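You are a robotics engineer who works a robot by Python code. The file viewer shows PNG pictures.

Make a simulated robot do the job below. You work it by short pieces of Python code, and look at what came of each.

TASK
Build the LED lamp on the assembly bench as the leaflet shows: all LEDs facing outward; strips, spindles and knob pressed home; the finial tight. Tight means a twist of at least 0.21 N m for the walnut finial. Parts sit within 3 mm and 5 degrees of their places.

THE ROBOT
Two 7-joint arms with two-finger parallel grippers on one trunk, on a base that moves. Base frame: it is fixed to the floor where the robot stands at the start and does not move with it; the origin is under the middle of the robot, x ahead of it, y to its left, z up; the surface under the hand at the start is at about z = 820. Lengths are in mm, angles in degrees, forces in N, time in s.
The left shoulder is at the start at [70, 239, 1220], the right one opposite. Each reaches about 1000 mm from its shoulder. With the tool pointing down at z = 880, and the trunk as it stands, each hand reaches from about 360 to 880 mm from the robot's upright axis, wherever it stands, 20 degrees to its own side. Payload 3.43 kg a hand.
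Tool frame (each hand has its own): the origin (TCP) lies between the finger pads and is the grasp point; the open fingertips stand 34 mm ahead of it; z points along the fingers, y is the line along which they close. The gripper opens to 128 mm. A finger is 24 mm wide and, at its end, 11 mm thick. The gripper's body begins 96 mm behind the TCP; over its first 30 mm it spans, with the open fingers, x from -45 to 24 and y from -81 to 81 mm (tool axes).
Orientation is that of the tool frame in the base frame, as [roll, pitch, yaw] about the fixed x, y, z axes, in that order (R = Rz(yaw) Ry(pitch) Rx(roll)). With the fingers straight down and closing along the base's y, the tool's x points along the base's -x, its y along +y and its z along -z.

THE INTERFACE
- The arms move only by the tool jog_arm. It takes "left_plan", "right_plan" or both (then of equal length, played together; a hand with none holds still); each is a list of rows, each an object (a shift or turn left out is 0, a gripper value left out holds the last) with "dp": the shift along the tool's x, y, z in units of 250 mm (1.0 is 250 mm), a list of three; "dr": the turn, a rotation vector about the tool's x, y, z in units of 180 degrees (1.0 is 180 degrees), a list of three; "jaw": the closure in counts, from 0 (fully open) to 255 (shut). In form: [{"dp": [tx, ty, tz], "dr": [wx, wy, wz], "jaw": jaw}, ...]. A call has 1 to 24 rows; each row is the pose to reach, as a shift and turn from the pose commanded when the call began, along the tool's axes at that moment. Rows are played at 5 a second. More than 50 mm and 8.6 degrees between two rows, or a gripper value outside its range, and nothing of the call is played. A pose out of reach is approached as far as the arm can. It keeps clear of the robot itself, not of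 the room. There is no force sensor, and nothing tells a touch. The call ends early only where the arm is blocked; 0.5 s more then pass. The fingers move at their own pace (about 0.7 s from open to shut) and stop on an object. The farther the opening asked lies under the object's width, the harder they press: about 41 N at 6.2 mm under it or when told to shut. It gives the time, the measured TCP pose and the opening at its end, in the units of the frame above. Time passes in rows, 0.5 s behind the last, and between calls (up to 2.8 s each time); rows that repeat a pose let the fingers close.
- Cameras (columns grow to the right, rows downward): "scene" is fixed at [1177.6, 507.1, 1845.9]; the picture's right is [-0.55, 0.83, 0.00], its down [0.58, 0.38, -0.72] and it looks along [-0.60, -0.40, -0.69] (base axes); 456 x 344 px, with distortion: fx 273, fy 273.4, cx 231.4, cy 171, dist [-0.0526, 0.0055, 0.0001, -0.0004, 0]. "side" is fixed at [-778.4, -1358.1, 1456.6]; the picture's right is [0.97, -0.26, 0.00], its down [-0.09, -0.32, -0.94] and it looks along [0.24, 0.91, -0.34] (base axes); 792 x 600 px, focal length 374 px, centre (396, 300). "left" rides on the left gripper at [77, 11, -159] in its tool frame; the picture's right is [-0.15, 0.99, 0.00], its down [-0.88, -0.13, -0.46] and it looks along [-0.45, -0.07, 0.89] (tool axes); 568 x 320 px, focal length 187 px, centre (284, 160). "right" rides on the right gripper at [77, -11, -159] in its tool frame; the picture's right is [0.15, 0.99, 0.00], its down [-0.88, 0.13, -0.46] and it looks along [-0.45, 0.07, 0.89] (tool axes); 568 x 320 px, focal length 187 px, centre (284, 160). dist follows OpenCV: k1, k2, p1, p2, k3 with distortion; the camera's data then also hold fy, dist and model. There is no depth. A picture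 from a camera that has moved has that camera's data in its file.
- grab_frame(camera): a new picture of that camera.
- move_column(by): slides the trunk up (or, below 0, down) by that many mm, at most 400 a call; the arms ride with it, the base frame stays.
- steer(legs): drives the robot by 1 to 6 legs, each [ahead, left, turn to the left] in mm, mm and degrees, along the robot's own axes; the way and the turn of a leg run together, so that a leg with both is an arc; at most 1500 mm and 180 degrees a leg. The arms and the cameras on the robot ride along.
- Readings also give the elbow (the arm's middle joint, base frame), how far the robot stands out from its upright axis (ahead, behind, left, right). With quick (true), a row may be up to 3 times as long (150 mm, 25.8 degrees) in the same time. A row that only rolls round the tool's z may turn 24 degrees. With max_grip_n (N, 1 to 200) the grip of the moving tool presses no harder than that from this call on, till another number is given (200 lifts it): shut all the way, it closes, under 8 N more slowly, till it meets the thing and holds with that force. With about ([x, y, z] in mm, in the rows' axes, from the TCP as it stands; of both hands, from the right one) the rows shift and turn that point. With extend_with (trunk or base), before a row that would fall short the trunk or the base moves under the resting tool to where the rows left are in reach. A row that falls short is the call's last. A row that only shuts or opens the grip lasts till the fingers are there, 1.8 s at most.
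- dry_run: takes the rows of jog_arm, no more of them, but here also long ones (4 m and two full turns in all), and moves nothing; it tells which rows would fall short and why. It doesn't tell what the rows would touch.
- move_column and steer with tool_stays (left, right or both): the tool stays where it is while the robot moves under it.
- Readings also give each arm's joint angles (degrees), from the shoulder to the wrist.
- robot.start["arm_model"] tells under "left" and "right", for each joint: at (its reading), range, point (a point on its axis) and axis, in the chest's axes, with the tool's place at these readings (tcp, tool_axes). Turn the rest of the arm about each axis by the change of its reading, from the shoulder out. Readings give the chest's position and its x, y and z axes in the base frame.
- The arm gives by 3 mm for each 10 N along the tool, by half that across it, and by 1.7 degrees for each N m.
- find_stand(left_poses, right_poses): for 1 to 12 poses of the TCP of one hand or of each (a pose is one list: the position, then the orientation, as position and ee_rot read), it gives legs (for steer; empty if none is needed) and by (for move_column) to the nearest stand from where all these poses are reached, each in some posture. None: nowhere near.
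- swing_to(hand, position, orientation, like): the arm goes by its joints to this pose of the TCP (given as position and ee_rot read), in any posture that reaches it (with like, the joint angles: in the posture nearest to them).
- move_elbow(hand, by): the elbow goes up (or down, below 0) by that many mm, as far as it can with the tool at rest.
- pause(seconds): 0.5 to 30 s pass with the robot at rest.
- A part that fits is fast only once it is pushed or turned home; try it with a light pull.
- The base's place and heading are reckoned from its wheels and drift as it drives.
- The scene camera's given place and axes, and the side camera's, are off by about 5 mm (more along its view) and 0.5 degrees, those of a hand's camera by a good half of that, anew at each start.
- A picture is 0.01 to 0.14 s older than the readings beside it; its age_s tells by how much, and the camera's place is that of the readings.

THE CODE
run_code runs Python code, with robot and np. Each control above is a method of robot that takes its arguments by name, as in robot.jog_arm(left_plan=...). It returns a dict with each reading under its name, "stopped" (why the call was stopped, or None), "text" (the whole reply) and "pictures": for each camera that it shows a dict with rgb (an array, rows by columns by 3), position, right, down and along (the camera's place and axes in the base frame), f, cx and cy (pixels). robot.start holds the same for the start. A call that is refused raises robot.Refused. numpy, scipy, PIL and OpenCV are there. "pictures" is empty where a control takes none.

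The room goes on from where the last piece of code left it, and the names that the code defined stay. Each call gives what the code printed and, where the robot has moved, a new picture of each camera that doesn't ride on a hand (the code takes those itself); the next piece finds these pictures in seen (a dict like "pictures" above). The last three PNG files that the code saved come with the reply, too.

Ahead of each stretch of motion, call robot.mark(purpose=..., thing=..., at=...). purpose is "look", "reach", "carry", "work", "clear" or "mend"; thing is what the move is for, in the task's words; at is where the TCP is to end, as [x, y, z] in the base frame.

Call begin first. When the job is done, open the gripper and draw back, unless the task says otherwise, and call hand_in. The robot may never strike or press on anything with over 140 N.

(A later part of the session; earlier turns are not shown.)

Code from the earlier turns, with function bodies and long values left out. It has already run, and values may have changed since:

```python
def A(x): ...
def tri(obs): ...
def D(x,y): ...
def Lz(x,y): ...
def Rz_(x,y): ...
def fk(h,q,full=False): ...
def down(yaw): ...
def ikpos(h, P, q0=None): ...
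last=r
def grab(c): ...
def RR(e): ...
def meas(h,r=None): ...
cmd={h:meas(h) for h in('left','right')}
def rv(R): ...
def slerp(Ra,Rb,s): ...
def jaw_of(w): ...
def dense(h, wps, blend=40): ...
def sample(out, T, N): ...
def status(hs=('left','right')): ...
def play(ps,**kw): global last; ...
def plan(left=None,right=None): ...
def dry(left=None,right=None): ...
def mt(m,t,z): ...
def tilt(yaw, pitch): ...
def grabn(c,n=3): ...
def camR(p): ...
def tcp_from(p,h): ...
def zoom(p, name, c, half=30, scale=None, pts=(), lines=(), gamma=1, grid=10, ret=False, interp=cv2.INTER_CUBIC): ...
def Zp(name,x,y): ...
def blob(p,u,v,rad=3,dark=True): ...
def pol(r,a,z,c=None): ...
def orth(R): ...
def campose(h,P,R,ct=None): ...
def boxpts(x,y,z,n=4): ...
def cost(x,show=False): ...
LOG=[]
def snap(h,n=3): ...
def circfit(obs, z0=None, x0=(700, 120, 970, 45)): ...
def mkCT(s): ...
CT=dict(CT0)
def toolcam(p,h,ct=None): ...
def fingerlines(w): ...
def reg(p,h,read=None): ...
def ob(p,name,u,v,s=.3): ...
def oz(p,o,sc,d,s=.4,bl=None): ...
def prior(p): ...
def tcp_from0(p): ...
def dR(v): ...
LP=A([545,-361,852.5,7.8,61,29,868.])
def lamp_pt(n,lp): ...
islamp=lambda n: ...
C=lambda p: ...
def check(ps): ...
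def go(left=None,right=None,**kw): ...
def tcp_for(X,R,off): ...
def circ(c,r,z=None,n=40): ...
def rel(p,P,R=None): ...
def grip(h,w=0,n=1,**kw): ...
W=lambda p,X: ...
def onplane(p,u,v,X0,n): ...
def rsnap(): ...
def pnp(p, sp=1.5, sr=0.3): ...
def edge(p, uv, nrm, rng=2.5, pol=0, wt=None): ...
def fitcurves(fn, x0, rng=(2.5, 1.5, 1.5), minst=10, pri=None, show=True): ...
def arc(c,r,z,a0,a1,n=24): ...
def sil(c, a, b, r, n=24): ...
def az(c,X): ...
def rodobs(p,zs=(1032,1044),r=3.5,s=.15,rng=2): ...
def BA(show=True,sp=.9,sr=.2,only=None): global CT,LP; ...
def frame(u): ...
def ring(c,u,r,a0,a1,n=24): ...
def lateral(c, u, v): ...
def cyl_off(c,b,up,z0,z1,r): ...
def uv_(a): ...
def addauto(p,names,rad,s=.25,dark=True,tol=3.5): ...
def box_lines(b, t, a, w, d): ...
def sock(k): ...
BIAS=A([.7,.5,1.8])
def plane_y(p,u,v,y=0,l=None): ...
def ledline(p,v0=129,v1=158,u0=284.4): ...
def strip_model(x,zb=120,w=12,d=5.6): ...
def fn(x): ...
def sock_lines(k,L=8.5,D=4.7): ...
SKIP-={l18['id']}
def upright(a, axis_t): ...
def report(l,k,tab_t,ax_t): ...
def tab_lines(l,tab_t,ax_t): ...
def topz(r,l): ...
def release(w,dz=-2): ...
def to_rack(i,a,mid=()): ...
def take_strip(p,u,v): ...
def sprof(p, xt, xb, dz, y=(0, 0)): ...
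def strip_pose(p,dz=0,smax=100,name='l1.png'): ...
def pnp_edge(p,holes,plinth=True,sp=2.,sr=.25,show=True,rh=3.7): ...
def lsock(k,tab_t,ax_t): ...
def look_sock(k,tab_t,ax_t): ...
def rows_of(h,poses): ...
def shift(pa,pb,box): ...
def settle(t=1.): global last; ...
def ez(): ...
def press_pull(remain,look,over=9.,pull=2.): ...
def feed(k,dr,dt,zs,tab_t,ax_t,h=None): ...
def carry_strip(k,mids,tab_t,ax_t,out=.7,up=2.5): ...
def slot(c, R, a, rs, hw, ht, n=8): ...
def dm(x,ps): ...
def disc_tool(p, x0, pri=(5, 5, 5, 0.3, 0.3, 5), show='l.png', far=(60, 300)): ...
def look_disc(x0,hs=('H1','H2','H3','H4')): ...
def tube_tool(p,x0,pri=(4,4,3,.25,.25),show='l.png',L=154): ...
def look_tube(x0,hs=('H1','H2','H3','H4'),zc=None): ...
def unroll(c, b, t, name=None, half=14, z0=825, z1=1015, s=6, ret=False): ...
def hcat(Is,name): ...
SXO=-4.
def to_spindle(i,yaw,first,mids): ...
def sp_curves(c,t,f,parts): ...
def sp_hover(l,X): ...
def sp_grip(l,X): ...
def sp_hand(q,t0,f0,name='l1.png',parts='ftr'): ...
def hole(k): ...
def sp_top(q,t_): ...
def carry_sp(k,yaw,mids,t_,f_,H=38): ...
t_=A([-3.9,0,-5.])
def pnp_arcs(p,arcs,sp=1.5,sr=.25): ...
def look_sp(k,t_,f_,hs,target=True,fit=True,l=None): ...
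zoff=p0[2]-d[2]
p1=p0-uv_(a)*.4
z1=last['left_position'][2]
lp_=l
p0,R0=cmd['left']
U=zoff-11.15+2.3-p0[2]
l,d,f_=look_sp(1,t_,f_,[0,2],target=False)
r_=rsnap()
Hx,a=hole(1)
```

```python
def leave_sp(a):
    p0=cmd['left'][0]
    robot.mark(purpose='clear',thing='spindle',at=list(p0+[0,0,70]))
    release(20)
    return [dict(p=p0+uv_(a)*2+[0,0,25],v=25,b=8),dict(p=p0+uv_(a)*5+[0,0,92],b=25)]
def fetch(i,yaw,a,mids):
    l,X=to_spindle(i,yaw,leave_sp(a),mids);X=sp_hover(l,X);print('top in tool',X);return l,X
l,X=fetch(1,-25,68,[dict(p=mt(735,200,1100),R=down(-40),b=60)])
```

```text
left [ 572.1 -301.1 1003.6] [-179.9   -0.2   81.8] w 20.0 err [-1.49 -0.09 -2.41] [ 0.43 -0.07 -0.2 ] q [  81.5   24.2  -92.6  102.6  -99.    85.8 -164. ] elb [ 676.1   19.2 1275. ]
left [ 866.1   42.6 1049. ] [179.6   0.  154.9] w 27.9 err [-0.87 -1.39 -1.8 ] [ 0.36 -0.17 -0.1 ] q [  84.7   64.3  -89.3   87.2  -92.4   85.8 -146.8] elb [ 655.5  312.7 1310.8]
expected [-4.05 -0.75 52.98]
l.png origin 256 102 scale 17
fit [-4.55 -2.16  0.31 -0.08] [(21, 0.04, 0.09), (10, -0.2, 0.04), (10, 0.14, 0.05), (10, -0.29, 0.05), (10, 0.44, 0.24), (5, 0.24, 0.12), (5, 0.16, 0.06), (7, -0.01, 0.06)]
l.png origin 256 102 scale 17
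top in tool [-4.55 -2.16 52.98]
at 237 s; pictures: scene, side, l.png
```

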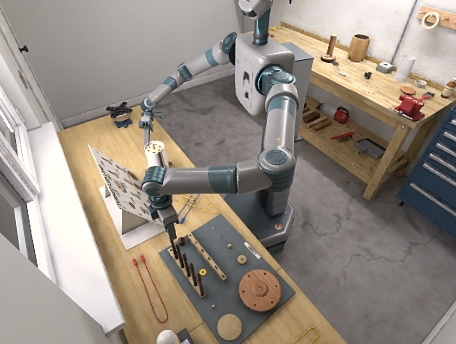

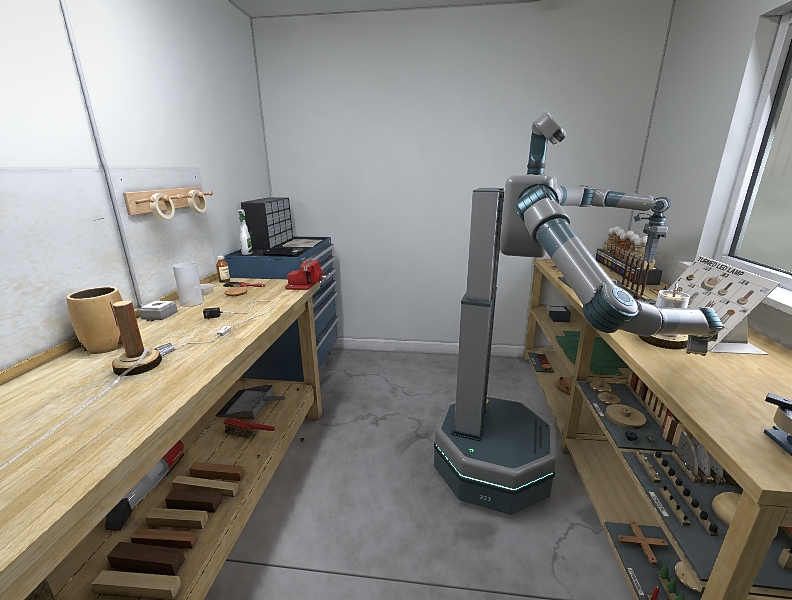

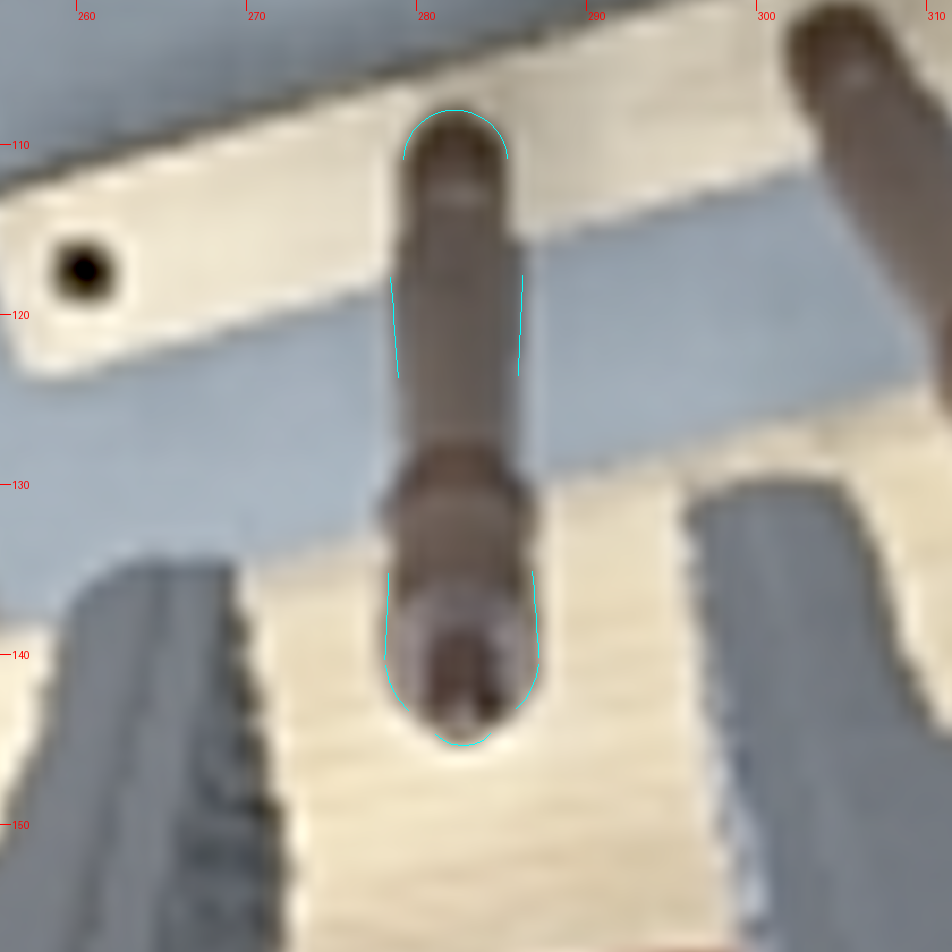

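```python
lsp=l
ids=[p['id'] for p in LOG if p['h']=='left' and np.hypot(*(prior(p)[0][:2]-[790,5]))<260];print(ids)
def cam_of(p): return C(p) if 'c' in p else dict(campose(p['h'],*prior(p),CT),rgb=p['rgb'])
FN=A([790.,5,860])
Is=[zoom(cam_of(LOG[i]),'x',FN,30,scale=7,ret=True,gamma=.7,lines=[[[790,5,828],[790,5,890]]]) for i in (17,19,98,ids[-3])]
hcat(Is,'a.png')
Is=[zoom(cam_of(LOG[i]),'x',FN,30,scale=7,ret=True,gamma=.7,lines=[[[790,5,828],[790,5,890]]]) for i in (30,32,ids[-1],ids[-2])]
hcat(Is,'b.png')
```

```text
[0, 2, 5, 6, 30, 32, 43, 45, 55, 57, 77, 79, 89, 90, 97, 98, 108, 117, 119, 126, 128, 135]
x origin 53 -60 scale 7
x origin 2 -80 scale 7
x origin 107 140 scale 7
x origin 232 51 scale 7
x origin 249 108 scale 7
x origin 248 124 scale 7
x origin 211 56 scale 7
x origin 231 52 scale 7
at 237 s; pictures: a.png, b.png
```

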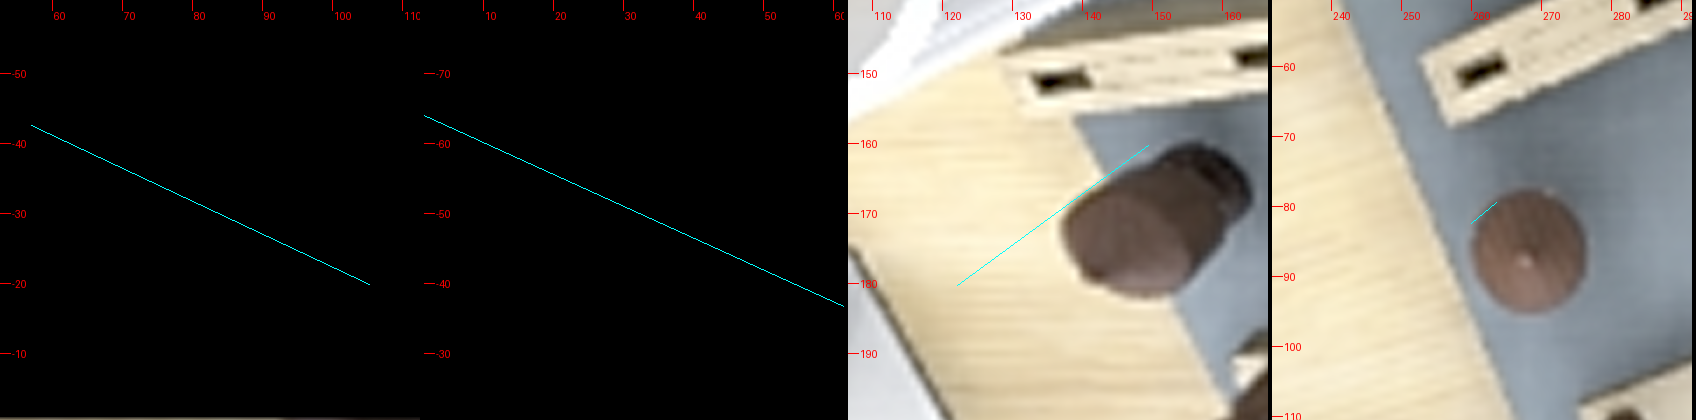

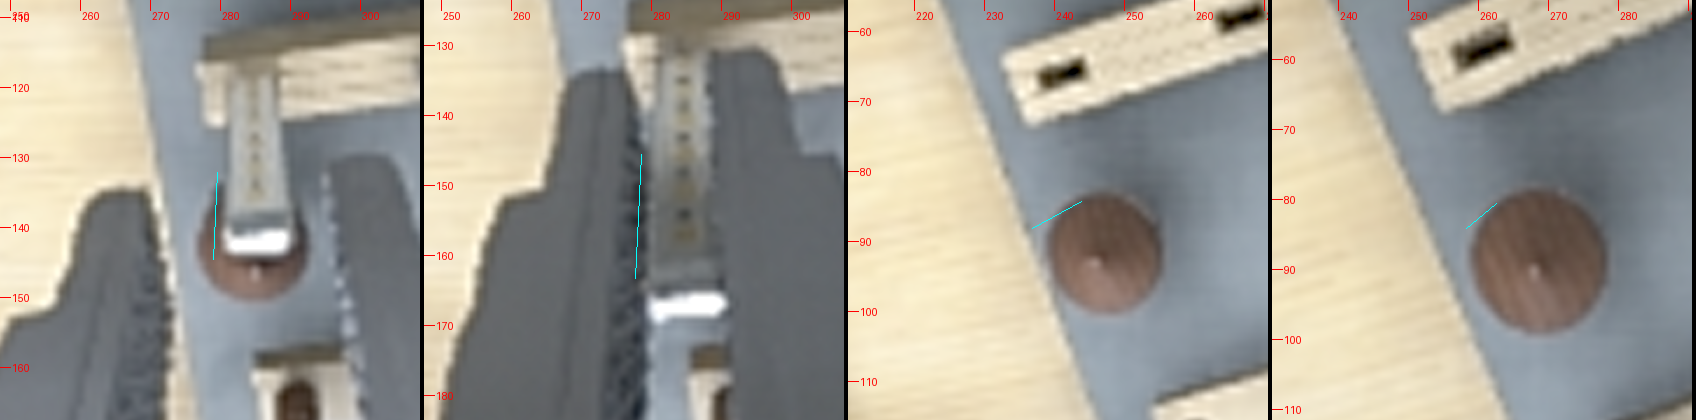

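```python
obs=[(cam_of(LOG[126]),232+253/7-.43,51+260/7-.43),(cam_of(LOG[30]),249+256/7-.43,108+272/7-.43),(cam_of(LOG[135]),211+249/7-.43,56+261/7-.43),(cam_of(LOG[128]),231+264/7-.43,52+270/7-.43)]
ft=tri(obs);print(ft);FT=A(ft[0])
Is=[unroll(cam_of(LOG[i]),[FT[0],FT[1],828],FT,half=20,z0=815,z1=895,s=10) for i in (98,107,108,5,r_['id'])]
hcat(Is,'a.png')
```

```text
(array([804.2 ,   8.26, 871.06]), [1.2, 1.1, 0.4, 0.4])
at 237 s; pictures: none, as the robot has not moved
```

```python
print([i.size for i in Is]);hcat(Is[:3],'f1.png')
```

```text
[(400, 800), (400, 800), (400, 800), (400, 800), (400, 800)]
at 237 s; pictures: f1.png
```

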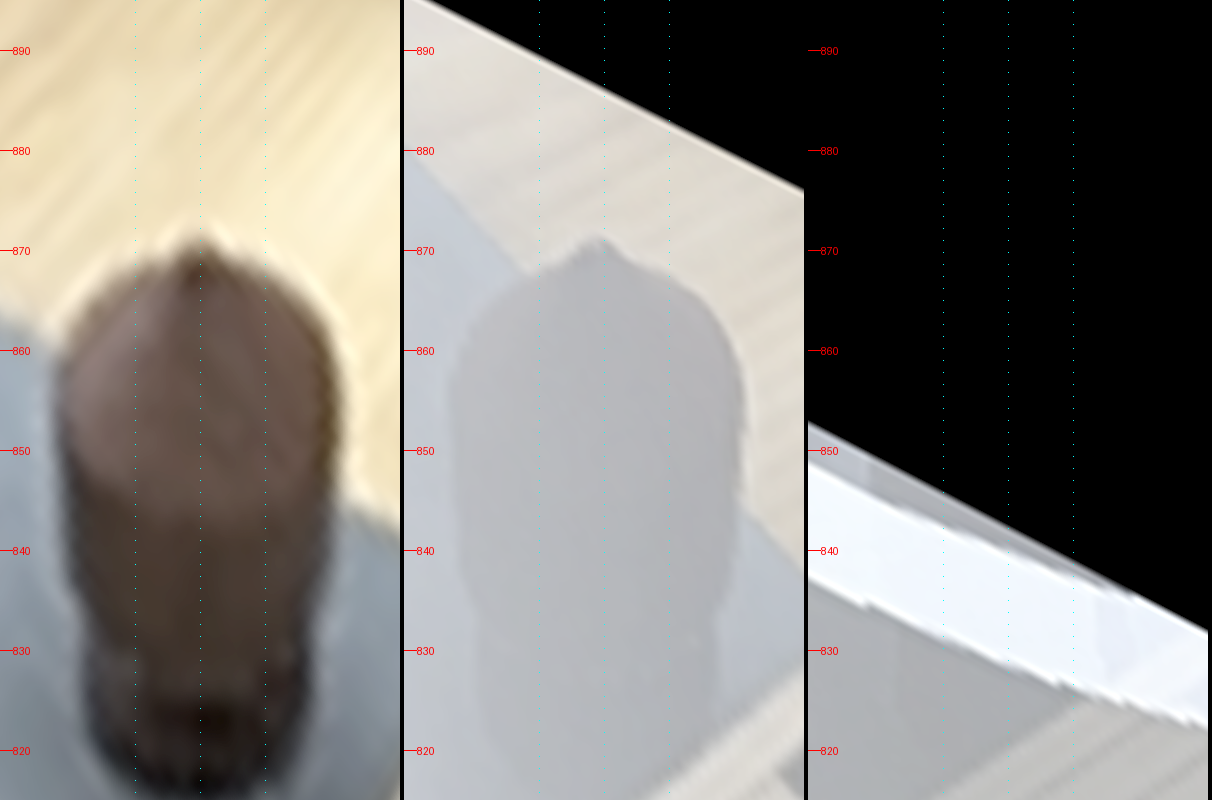

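```python
def get_sp(l,X):
    q=sp_grip(l,X);t_,f_=sp_hand(q,[SXO,0,-5],[SXO,0,150],parts='f');t_=A([f_[0]-.4,0,-5.]);print('foot in tool',f_,'w',q['w'])
    assert 9<q['w']<13 and abs(f_[0]-SXO)<2.5 and abs(f_[1])<1.5
    return t_,f_
t_,f_=get_sp(lsp,X)
carry_sp(2,-52,[dict(p=mt(690,190,1068),R=down(-40),b=70)],t_,f_)
l,d,f_=look_sp(2,t_,f_,[3])
```

```text
left [867.4  42.6 991.7] [179.6  -0.3 154.9] w 22.4 err [ 0.85  0.8  -1.12] [ 0.49  0.1  -0.1 ] q [  79.4   63.   -90.2   85.2  -94.2   80.2 -147.3] elb [ 659.5  303.8 1293.7]
left [867.4  42.3 991.6] [179.7  -0.3 154.9] w 11.0 err [ 0.85  0.5  -1.22] [ 0.4   0.14 -0.1 ] q [  79.4   63.   -90.2   85.2  -94.2   80.1 -147.3] elb [ 659.5  303.8 1293.7]
fit [-4.   -3.46 -0.6 ] [(21, 0.03, 0.09)]
l1.png origin 266 111 scale 15
foot in tool [ -3.46  -0.6  150.  ] w 11.0
left [ 506.  -309.2 1039.6] [179.9  -0.3 128.1] w 11.0 err [-3.74  1.57 -3.46] [0.28 0.37 0.1 ] q [  84.6   19.7  -91.2  109.3  -95.8   89.  -107. ] elb [ 670.9  -14.1 1287.1]
left [ 506.  -309.2 1039.6] [179.9  -0.3 128.1] w 11.0 err [-3.74  1.57 -3.46] [0.28 0.37 0.1 ] q [  84.6   19.7  -91.2  109.3  -95.8   89.  -107. ] elb [ 670.9  -14.1 1287.1]
fit [-3.76 -2.05  0.49] [(21, -0.29, 0.45)]
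pnp_arcs [-0.38  0.06 -0.52  0.03  0.02 -0.02  3.44] rms 0.09
foot [ -2.05   0.49 150.  ] tip-hole radial 4.78 tangential -0.11 z 25.66 | lean out -0.90 side 0.33
l.png origin 234 92 scale 10
at 244 s; pictures: scene, side, l1.png, l.png
```

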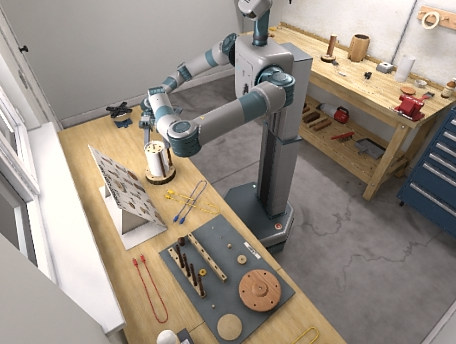

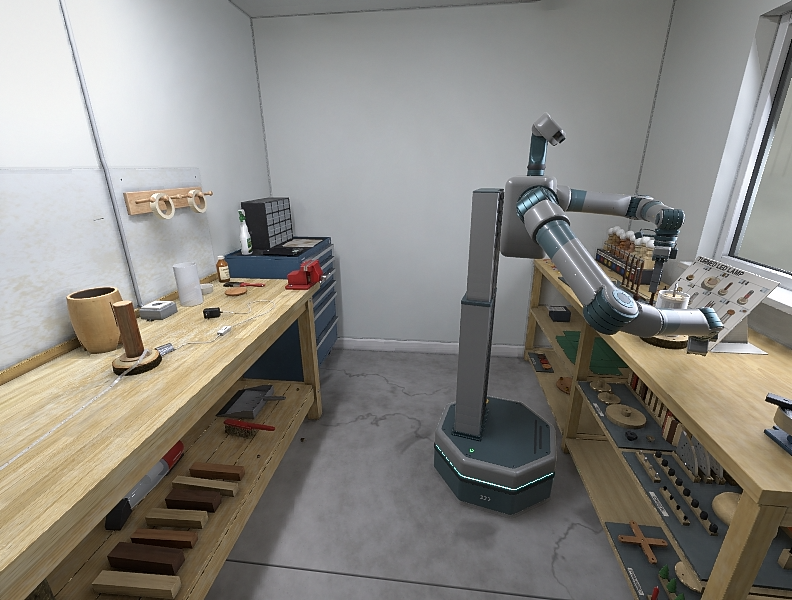

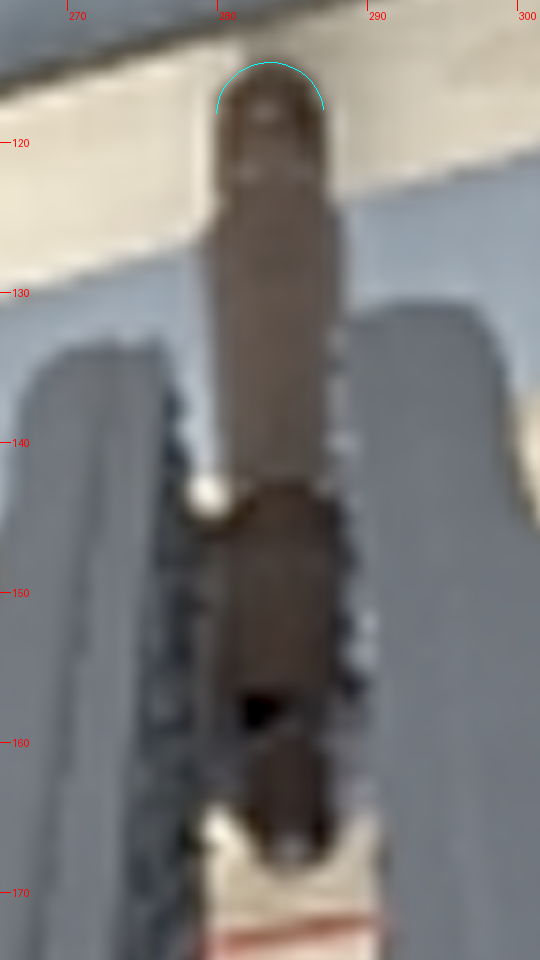

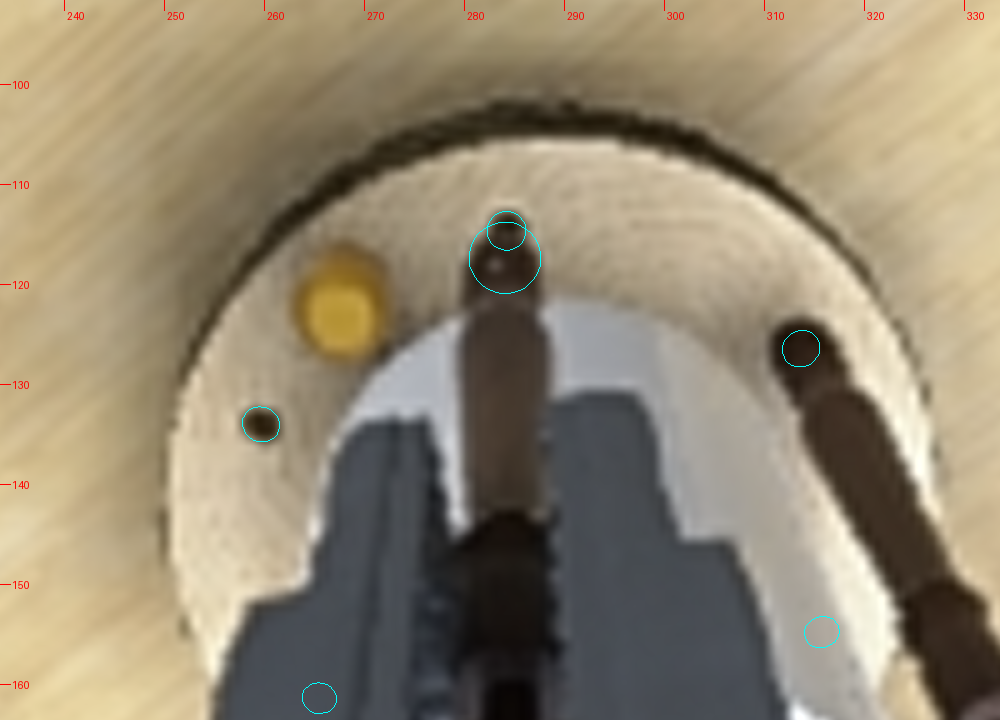

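```python
f_=A([-3.5,-.2,150.])
l,d,f_=look_sp(2,t_,f_,[3],l=l,fit=False)
def sp_lines(c,l,t_,f_):
    u=(f_-t_)/155;F=W(l,f_);T_=W(l,f_+u*12);return sil(c,F,W(l,f_-u*13),6)+sil(c,F,T_,3.2)+[circ(F,6),circ(T_,2)]
def rlook_sp(k,l,t_,f_,dz=18):
    r_=rsnap();pnp(r_);SKIP.add(r_['id']);Hx,a=hole(k)
    zoom(C(r_),'r.png',Hx+[0,0,dz],(32,18),scale=18,lines=sp_lines(C(r_),l,t_,f_)+[circ(Hx,3.5),[Hx,Hx+[0,0,25]]],gamma=.8);return r_
r_=rlook_sp(2,l,t_,f_)
```

```text
pnp_arcs [-0.38  0.06 -0.52  0.03  0.02 -0.02  3.44] rms 0.09
foot [ -3.5  -0.2 150. ] tip-hole radial 3.22 tangential 0.63 z 25.65 | lean out -0.36 side 0.07
l.png origin 234 92 scale 10
H3 [0.4 0.1] H4 [ 0.1 -0.1] H5 [ 0.1 -0.5] 
pnp right [-0.93 -0.58  0.35 -0.13 -0.16 -0.08] res [[-0.1, -0.1], [0.1, -0.0], [-0.0, 0.2]]
r.png origin 333 5 scale 18
at 244 s; pictures: l.png, r.png
```

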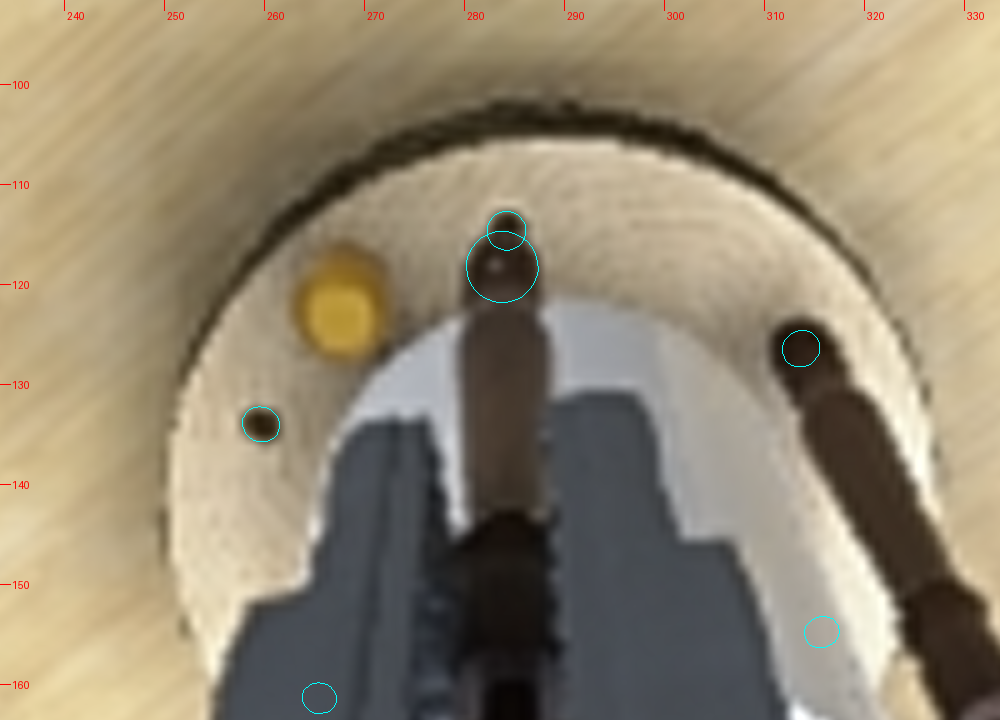

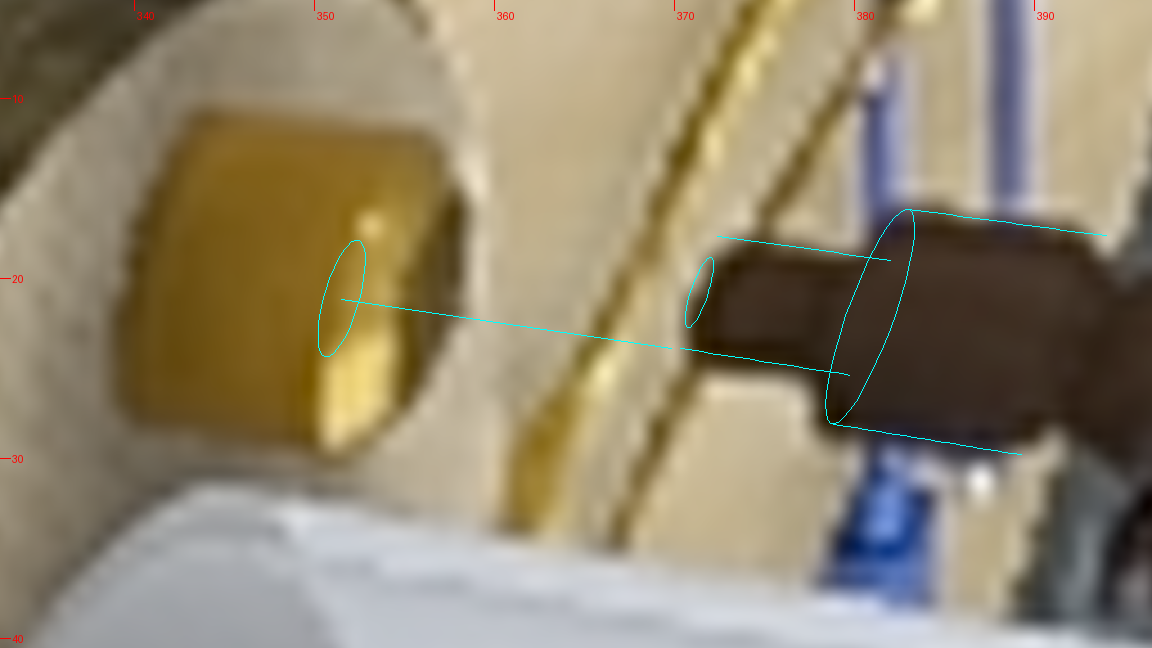

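```python
Hx,a=hole(2);p0,R0=cmd['left'];dd=-uv_(a)*2.7-uv_(a+90)*.5
go(left=[dict(p=p0+dd+[0,0,-12],v=8,b=4),dict(p=p0+dd+[0,0,-23],v=6)])
l,d,f_=look_sp(2,t_,f_,[3],target=False);r_=rlook_sp(2,l,t_,f_,10)
```

```text
left [ 510.4 -311.8 1018.4] [179.9  -0.3 128.1] w 11.0 err [-1.39  0.78 -1.66] [0.28 0.37 0.1 ] q [  82.9   19.6  -92.4  108.   -97.9   87.7 -108.1] elb [ 666.6  -11.3 1275.8]
fit [-3.79 -2.24 -0.65] [(21, -0.16, 0.39)]
pnp_arcs [-0.16  0.42 -0.15  0.04  0.01 -0.01  3.49] rms 0.06
foot [ -2.24  -0.65 150.  ] tip-hole radial 0.87 tangential -0.63 z 3.88 | lean out -0.81 side -0.06
l.png origin 234 92 scale 10
H3 [0.4 0.1] H4 [ 0.1 -0. ] H5 [ 0.1 -0.3] 
pnp right [-0.56 -0.26  0.14 -0.14 -0.18 -0.05] res [[-0.1, -0.0], [0.1, -0.1], [0.0, 0.1]]
r.png origin 327 4 scale 18
at 245 s; pictures: scene, side, l.png, r.png
```

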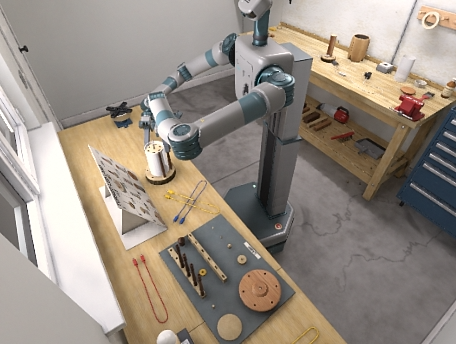

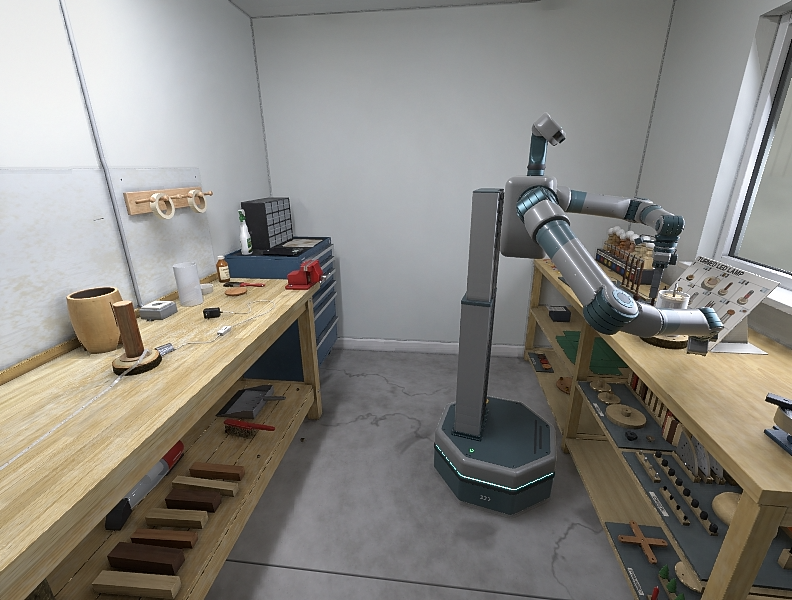

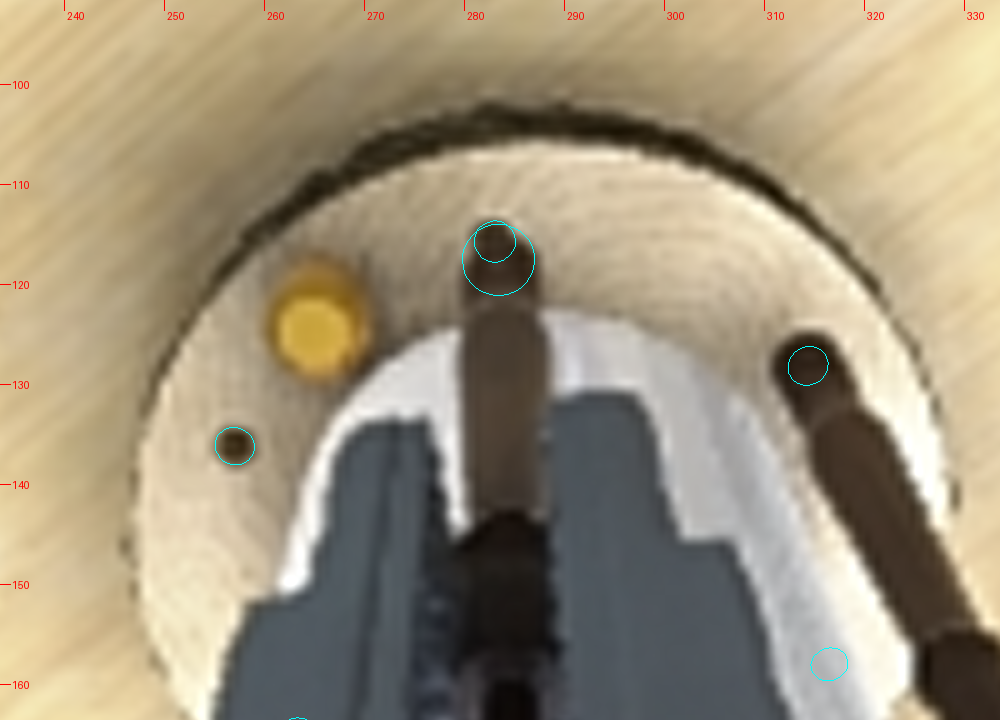

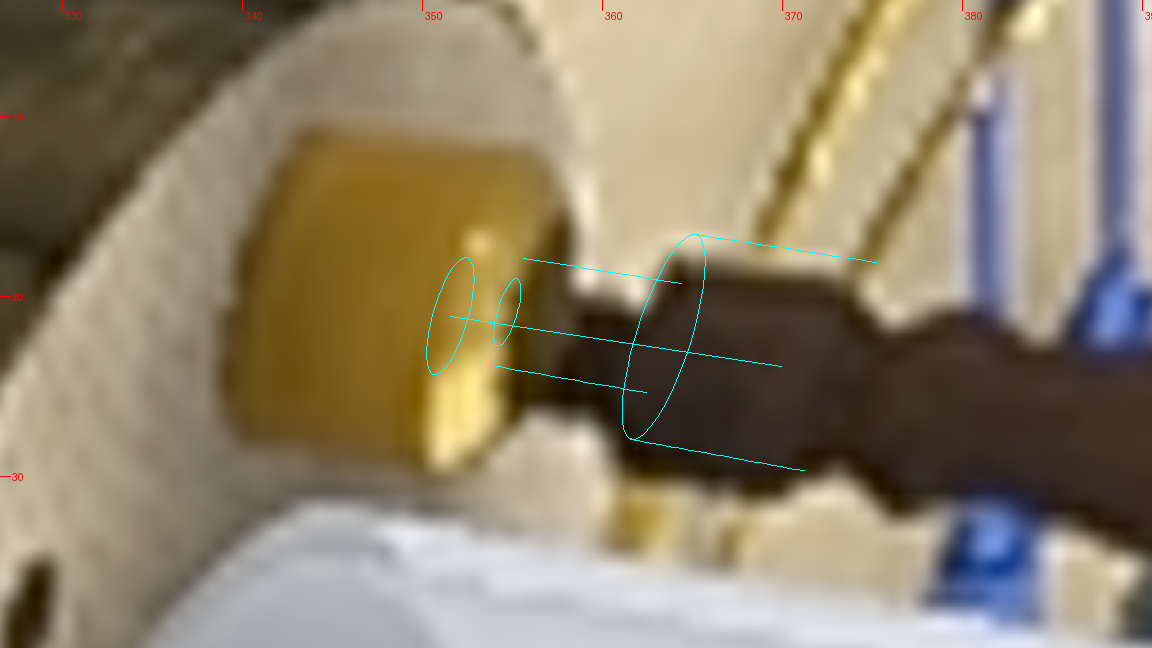

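```python
def seat_sp(k,dd,h,t_,f_,hs):
    # h: height of the tenon's tip above the base now
    Hx,a=hole(k);p0,R0=cmd['left'];zoff=p0[2]-h;p1=p0+dd
    robot.mark(purpose='work',thing='spindle',at=list(p1-[0,0,h+11]))
    go(left=([dict(p=p1-[0,0,h-5],v=8,b=0)] if h>8 else [dict(p=p1-[0,0,max(h-2.5,.3)],v=1.2,b=0)])+[dict(p=p1-[0,0,h+6],v=2.5)])
    l,d,_=look_sp(k,t_,f_,hs,target=False,fit=False)
    if d[2]>-3.3: print('NOT IN');return l,False
    p0=cmd['left'][0]-.5*A([d[0],d[1],0]);off=(zoff+p0[2]-d[2])/2
    play({'left':[(A([p0[0],p0[1],z]),R0,255) for z in np.linspace(p0[2],off-11.3-9.5,7)[1:]]});z1=last['left_position'][2]
    l,d,_=look_sp(k,t_,f_,hs,target=False,fit=False);p0=cmd['left'][0];U=off+d[2]+2.3-p0[2]
    if d[2]>-9.5: print('NOT HOME');return l,False
    play({'left':[(p0+[0,0,dz],R0,255) for dz in(U*.5,U*.85,U)]});print('rose',last['left_position'][2]-z1)
    l,d,_=look_sp(k,t_,f_,hs,target=False,fit=False);return l,True
f_=A([-3.6,-.2,150.])
l,ok=seat_sp(2,uv_(a)*.7+uv_(a+90)*.9,3.6,t_,f_,[3]);r_=rlook_sp(2,l,t_,f_,10)
```

```text
left [ 508.8 -312.6 1006.9] [179.8  -0.5 128. ] w 11.0 err [-1.85 -0.01 -3.56] [0.5  0.42 0.  ] q [  82.1   19.4  -92.9  107.6  -98.6   87.3 -108.2] elb [ 667.   -13.6 1268.7]
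pnp_arcs [-0.7   0.28 -0.22  0.03  0.05 -0.02  3.57] rms 0.07
foot [ -3.6  -0.2 150. ] tip-hole radial 0.26 tangential 0.40 z -6.36 | lean out -0.51 side 0.12
l.png origin 234 92 scale 10
left [ 509.5 -312.6 1002.5] [179.9  -0.3 128. ] w 11.0 err [-1.39 -0.03  6.66] [0.28 0.37 0.  ] q [  81.5   19.4  -93.2  107.1  -99.3   86.8 -108.5] elb [ 665.6  -10.3 1264.2]
pnp_arcs [-0.51 -0.36  0.09 -0.03  0.03 -0.01  3.52] rms 0.06
foot [ -3.6  -0.2 150. ] tip-hole radial -0.46 tangential 0.64 z -14.73 | lean out -0.33 side 0.02
l.png origin 234 92 scale 10
left [ 509.6 -312.7 1002.5] [179.9  -0.5 128. ] w 11.0 err [-1.29 -0.13 -1.71] [0.44 0.49 0.  ] q [  81.6   19.4  -93.2  107.4  -99.2   86.9 -108.4] elb [ 665.6  -10.3 1264.2]
rose 0.0
pnp_arcs [-0.59  0.31 -0.17  0.03  0.04 -0.02  3.51] rms 0.08
foot [ -3.6  -0.2 150. ] tip-hole radial 0.38 tangential 0.19 z -12.18 | lean out -0.45 side 0.06
l.png origin 234 92 scale 10
H3 [-0.1  1.1] H4 [-0.5  0.8] H5 [-0.4  0.3] 
pnp right [-1.12  0.55  0.43 -0.12 -0.22  0.02] res [[-0.1, -0.1], [0.1, -0.1], [0.0, 0.2]]
r.png origin 326 5 scale 18
at 249 s; pictures: scene, side, l.png, r.png
```

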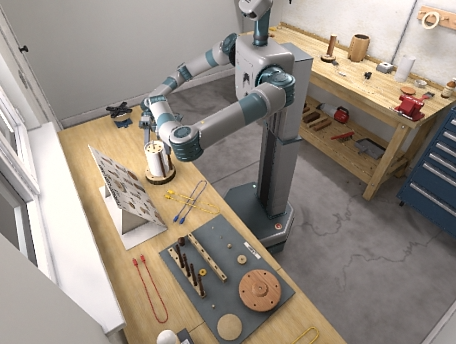

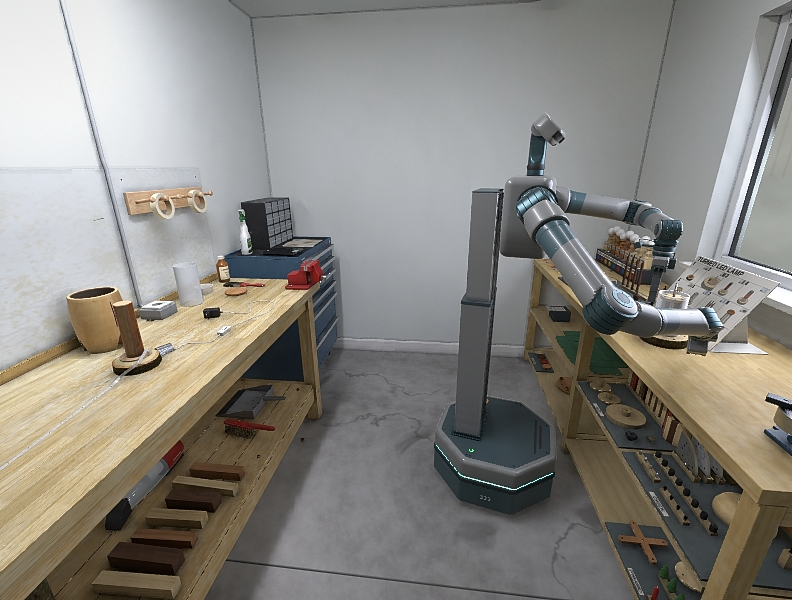

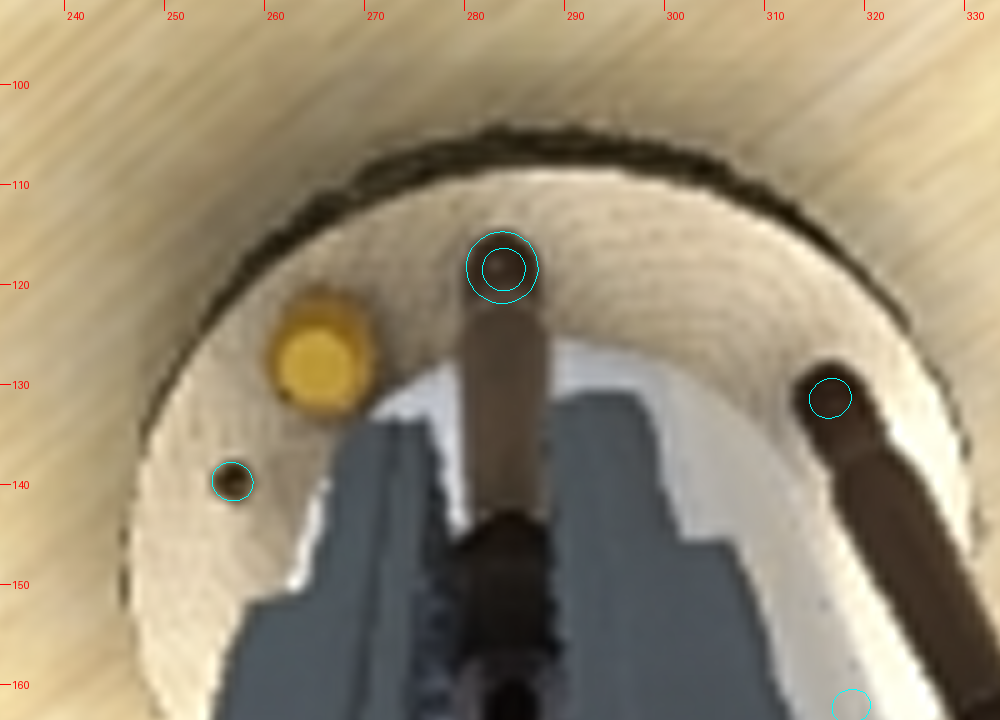

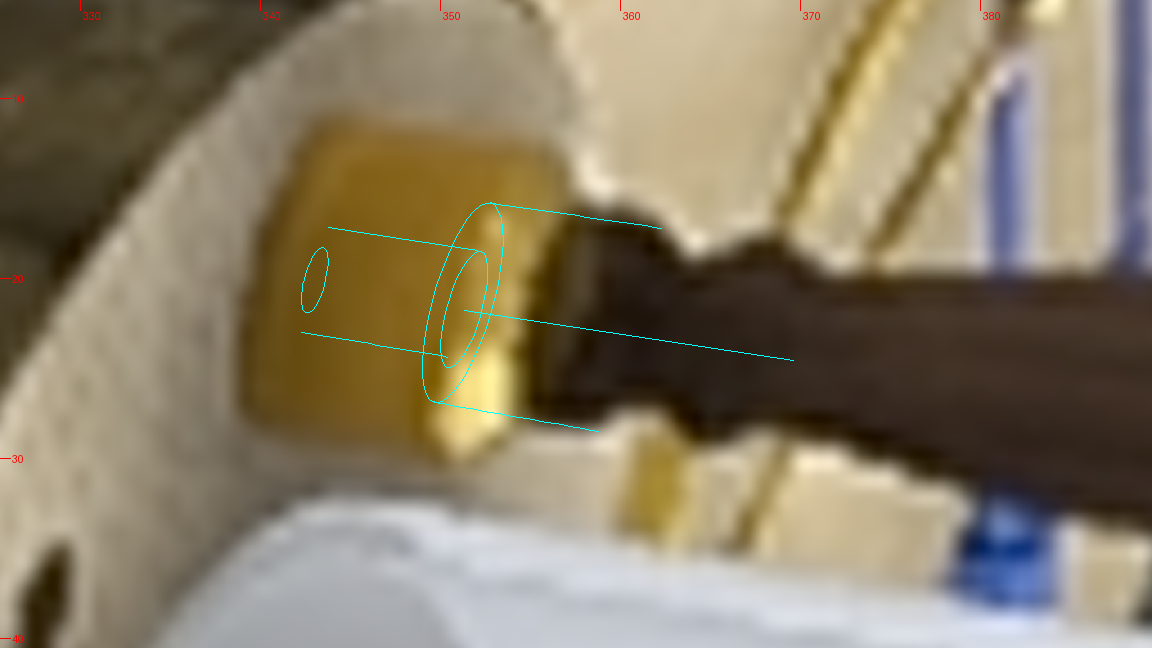

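```python
p0,R0=cmd['left'];z1=last['left_position'][2]
play({'left':[(A([p0[0],p0[1],z]),R0,255) for z in(p0[2]+1.5,z1+4.6)]});print('rose',last['left_position'][2]-z1)
def look_sp(k,t_,f_,hs,target=True,fit=False,l=None,feet=()):
    Hx,a=hole(k)
    if l is None: l=snap('left');SKIP.add(l['id'])
    c0=campose('left',*prior(l),CT);ac=az(c0,Hx)
    arcs=[(hole(j)[0],None,0,345) for j in hs]+([(Hx,None,ac-75,ac+75)] if target else [])+[(hole(j)[0],6.0,az(c0,hole(j)[0])-85,az(c0,hole(j)[0])+85) for j in feet]
    l['cmd0']=l['cmd']
    if not target: l['cmd']=(A([*l['cmd'][0][:2],l['read'][0][2]+2.]),l['cmd'][1])
    pnp_arcs(l,arcs);l['cmd']=l['cmd0']
    u=(f_-t_)/155;d=W(l,f_+u*12)-Hx;ax=-l['T'][1]@u
    print('tip-hole radial %.2f tangential %.2f z %.2f | lean out %.2f side %.2f'%(d@uv_(a),d@uv_(a+90),d[2],np.degrees(ax@uv_(a)),np.degrees(ax@uv_(a+90))))
    zoom(C(l),'l.png',(284,128),(50,36),scale=10,lines=[circ(lamp_pt('H%d'%j,LP),3.6) for j in range(6)]+[circ(W(l,f_),6)])
    return l,d,f_
def seat_sp(k,dd,h,t_,f_,hs,feet=()):
    Hx,a=hole(k);p0,R0=cmd['left'];zoff=p0[2]-h;p1=p0+dd
    robot.mark(purpose='work',thing='spindle',at=list(p1-[0,0,h+11]))
    go(left=([dict(p=p1-[0,0,h-5],v=8,b=0)] if h>8 else [dict(p=p1-[0,0,max(h-2.5,.3)],v=1.2,b=0)])+[dict(p=p1-[0,0,h+6.5],v=2.5)])
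    l,d,_=look_sp(k,t_,f_,hs,target=False,feet=feet)
    if d[2]>-3.5: print('NOT IN');return l,False
    p0=cmd['left'][0]-.5*A([d[0],d[1],0])
    play({'left':[(A([p0[0],p0[1],z]),R0,255) for z in np.linspace(p0[2],zoff-11.5-9.5,7)[1:]]});z1=last['left_position'][2]
    l,d,_=look_sp(k,t_,f_,hs,target=False,feet=feet);p0=cmd['left'][0];U=(z1+4.6+zoff+d[2]+2.3)/2-p0[2]
    if d[2]>-9.5: print('NOT HOME');return l,False
    play({'left':[(p0+[0,0,dz],R0,255) for dz in(U*.5,U*.85,U)]});print('rose',last['left_position'][2]-z1)
    l,d,_=look_sp(k,t_,f_,hs,target=False,feet=feet);return l,True
l,d,_=look_sp(2,t_,f_,[3],target=False,feet=[1])
```

```text
left [ 509.8 -312.8 1002.7] [179.8  -0.4 127.9] w 11.0 err [-1.09 -0.23 -4.4 ] [ 0.42  0.35 -0.1 ] q [  81.6   19.5  -93.1  107.6  -99.2   86.9 -108.3] elb [ 665.6  -10.3 1264.2]
rose 0.20000000000004547
pnp_arcs [-0.58  0.56  0.39  0.06  0.01 -0.13  3.51] rms 0.09
tip-hole radial 0.33 tangential -0.22 z -11.32 | lean out -0.42 side 0.13
l.png origin 234 92 scale 10
at 249 s; pictures: scene, side, l.png
```

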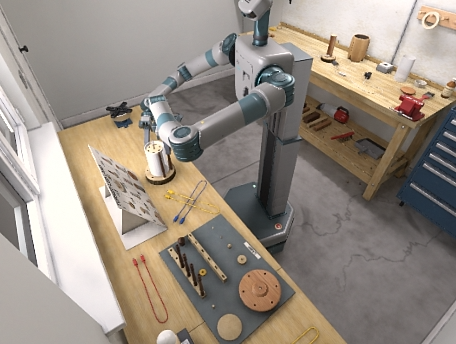

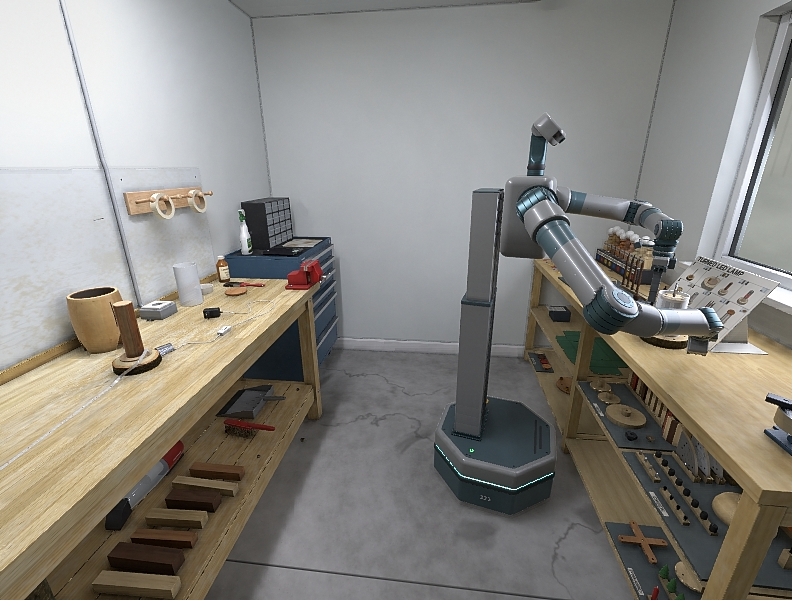

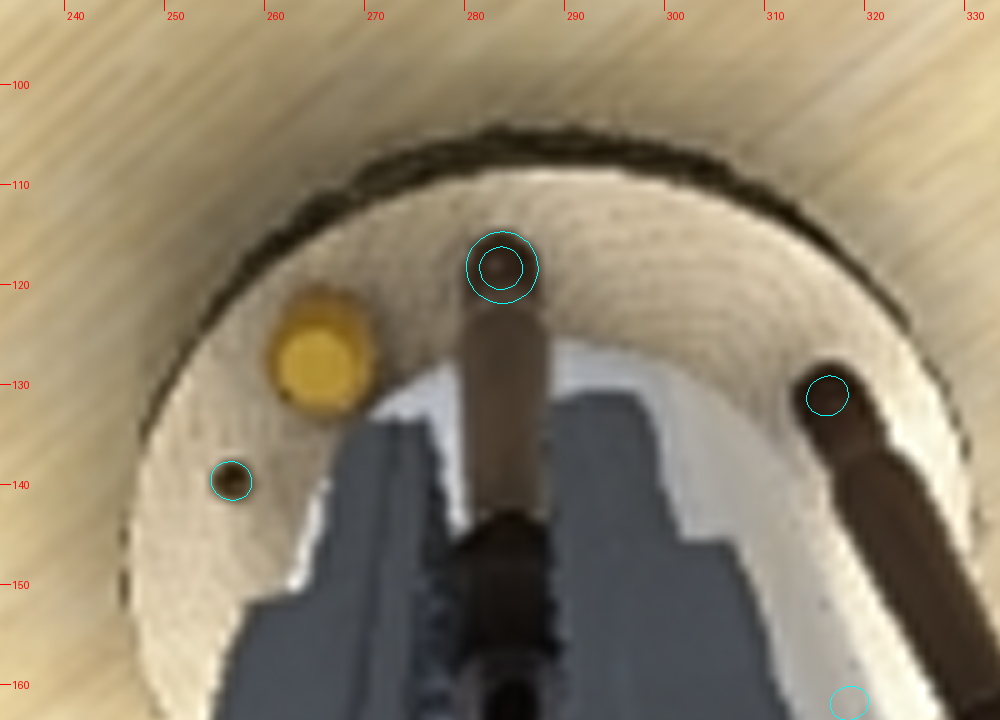

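```python
def carry_sp(k,yaw,mids,t_,f_,H=16.5):
    Hx,a=hole(k);Rt=upright(yaw+180,f_-t_);p0=cmd['left'][0]
    Pt=tcp_for(Hx+[0,0,H],Rt,f_)+BIAS-A([.2,.4,0])
    robot.mark(purpose='carry',thing='spindle',at=list(Pt-[0,0,H]))
    go(left=[dict(p=p0+[0,0,22],v=14,b=5),dict(p=p0+[-2,-2,68],b=22)]+mids+[dict(p=Pt+uv_(a)*20+[0,0,36],R=Rt,b=14),dict(p=Pt+[0,0,15],v=14,b=7),dict(p=Pt,v=7)])
    settle()
def get_sp(l,X):
    q=sp_grip(l,X);t_,f_=sp_hand(q,[SXO,0,-5],[SXO,0,150],parts='f');f_=A([f_[0]-.25,(f_[1]-.1)/2,150]);t_=A([(f_[0]+SXO)/2,0,-5.]);print('foot in tool',f_,'w',q['w'])
    assert 9<q['w']<13 and abs(f_[0]-SXO)<2.5 and abs(f_[1])<1.5
    return t_,f_
l,X=fetch(2,5,128,[dict(p=mt(700,200,1100),R=down(-20),b=60)])
assert abs(X[0]-SXO)<4 and abs(X[1])<4
t_,f_=get_sp(l,X)
carry_sp(3,8,[dict(p=mt(680,190,1066),R=down(6),b=70),dict(p=pol(112,150,1062,LP),R=down(8),b=35)],t_,f_)
l,d,f_=look_sp(3,t_,f_,[4],target=False,feet=[2]);r_=rlook_sp(3,l,t_,f_,10)
```

```text
left [ 509.1 -313.5 1003.1] [179.6  -0.3 128. ] w 20.3 err [-1.79 -0.93 -2.  ] [0.46 0.13 0.  ] q [  81.7   19.3  -93.3  107.5  -99.5   87.  -108. ] elb [ 667.   -14.7 1265.4]
left [ 878.3   84.5 1051. ] [ 179.7   -0.2 -175.1] w 27.6 err [-1.87 -0.35  0.2 ] [ 0.28  0.23 -0.1 ] q [  82.3   67.4  -85.5   85.   -92.8   87.4 -122.3] elb [ 644.6  332.3 1306.9]
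expected [-4.54 -1.18 54.  ]
l.png origin 256 102 scale 17
fit [-3.96 -3.01 -0.06 -0.18] [(21, 0.03, 0.12), (10, 0.13, 0.06), (10, -0.31, 0.04), (10, -0.18, 0.08), (10, 0.08, 0.07), (5, 0.17, 0.07), (5, 0.43, 0.06), (7, -0.15, 0.11)]
l.png origin 256 102 scale 17
top in tool [-3.96 -3.01 54.  ]
left [880.1  81.3 990.4] [ 179.7   -0.2 -175.2] w 22.5 err [-0.29 -0.55 -1.4 ] [ 0.28  0.22 -0.2 ] q [  79.8   66.   -90.3   83.   -93.    80.2 -122.6] elb [ 649.8  322.4 1290.5]
left [880.1  81.4 990.3] [ 179.7   -0.2 -175.2] w 11.0 err [-0.29 -0.45 -1.5 ] [ 0.28  0.22 -0.2 ] q [  79.8   66.   -90.3   83.   -93.    80.2 -122.7] elb [ 649.8  322.4 1290.5]
fit [-4.   -3.78 -0.  ] [(21, 0.02, 0.1)]
l1.png origin 266 111 scale 15
foot in tool [ -4.03  -0.05 150.  ] w 11.0
left [ 483.6 -371.6 1019.8] [ 179.8    0.  -172.1] w 11.0 err [-1.96 -0.86 -1.77] [ 0.18  0.02 -0.1 ] q [ 81.7  10.9 -91.3  99.3 -98.6  88.6 -48.3] elb [ 640.3  -72.7 1272.6]
left [ 483.5 -371.5 1019.7] [ 179.7    0.  -172.1] w 11.0 err [-2.06 -0.76 -1.87] [ 0.28  0.03 -0.1 ] q [ 81.7  10.9 -91.3  99.3 -98.6  88.6 -48.3] elb [ 640.3  -72.7 1272.6]
pnp_arcs [-0.17  0.2  -0.36  0.05  0.02 -0.13  3.38] rms 0.07
tip-hole radial 0.80 tangential -0.62 z 5.41 | lean out -0.01 side 0.26
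l.png origin 234 92 scale 10
H3 [0.2 0.8] H4 [0.  0.5] H5 [0.  0.1] 
pnp right [-1.11  0.02  0.11 -0.08 -0.11 -0.01] res [[-0.1, -0.1], [0.1, -0.1], [-0.0, 0.1]]
r.png origin 304 22 scale 18
at 263 s; pictures: scene, side, l1.png, l.png, r.png
```

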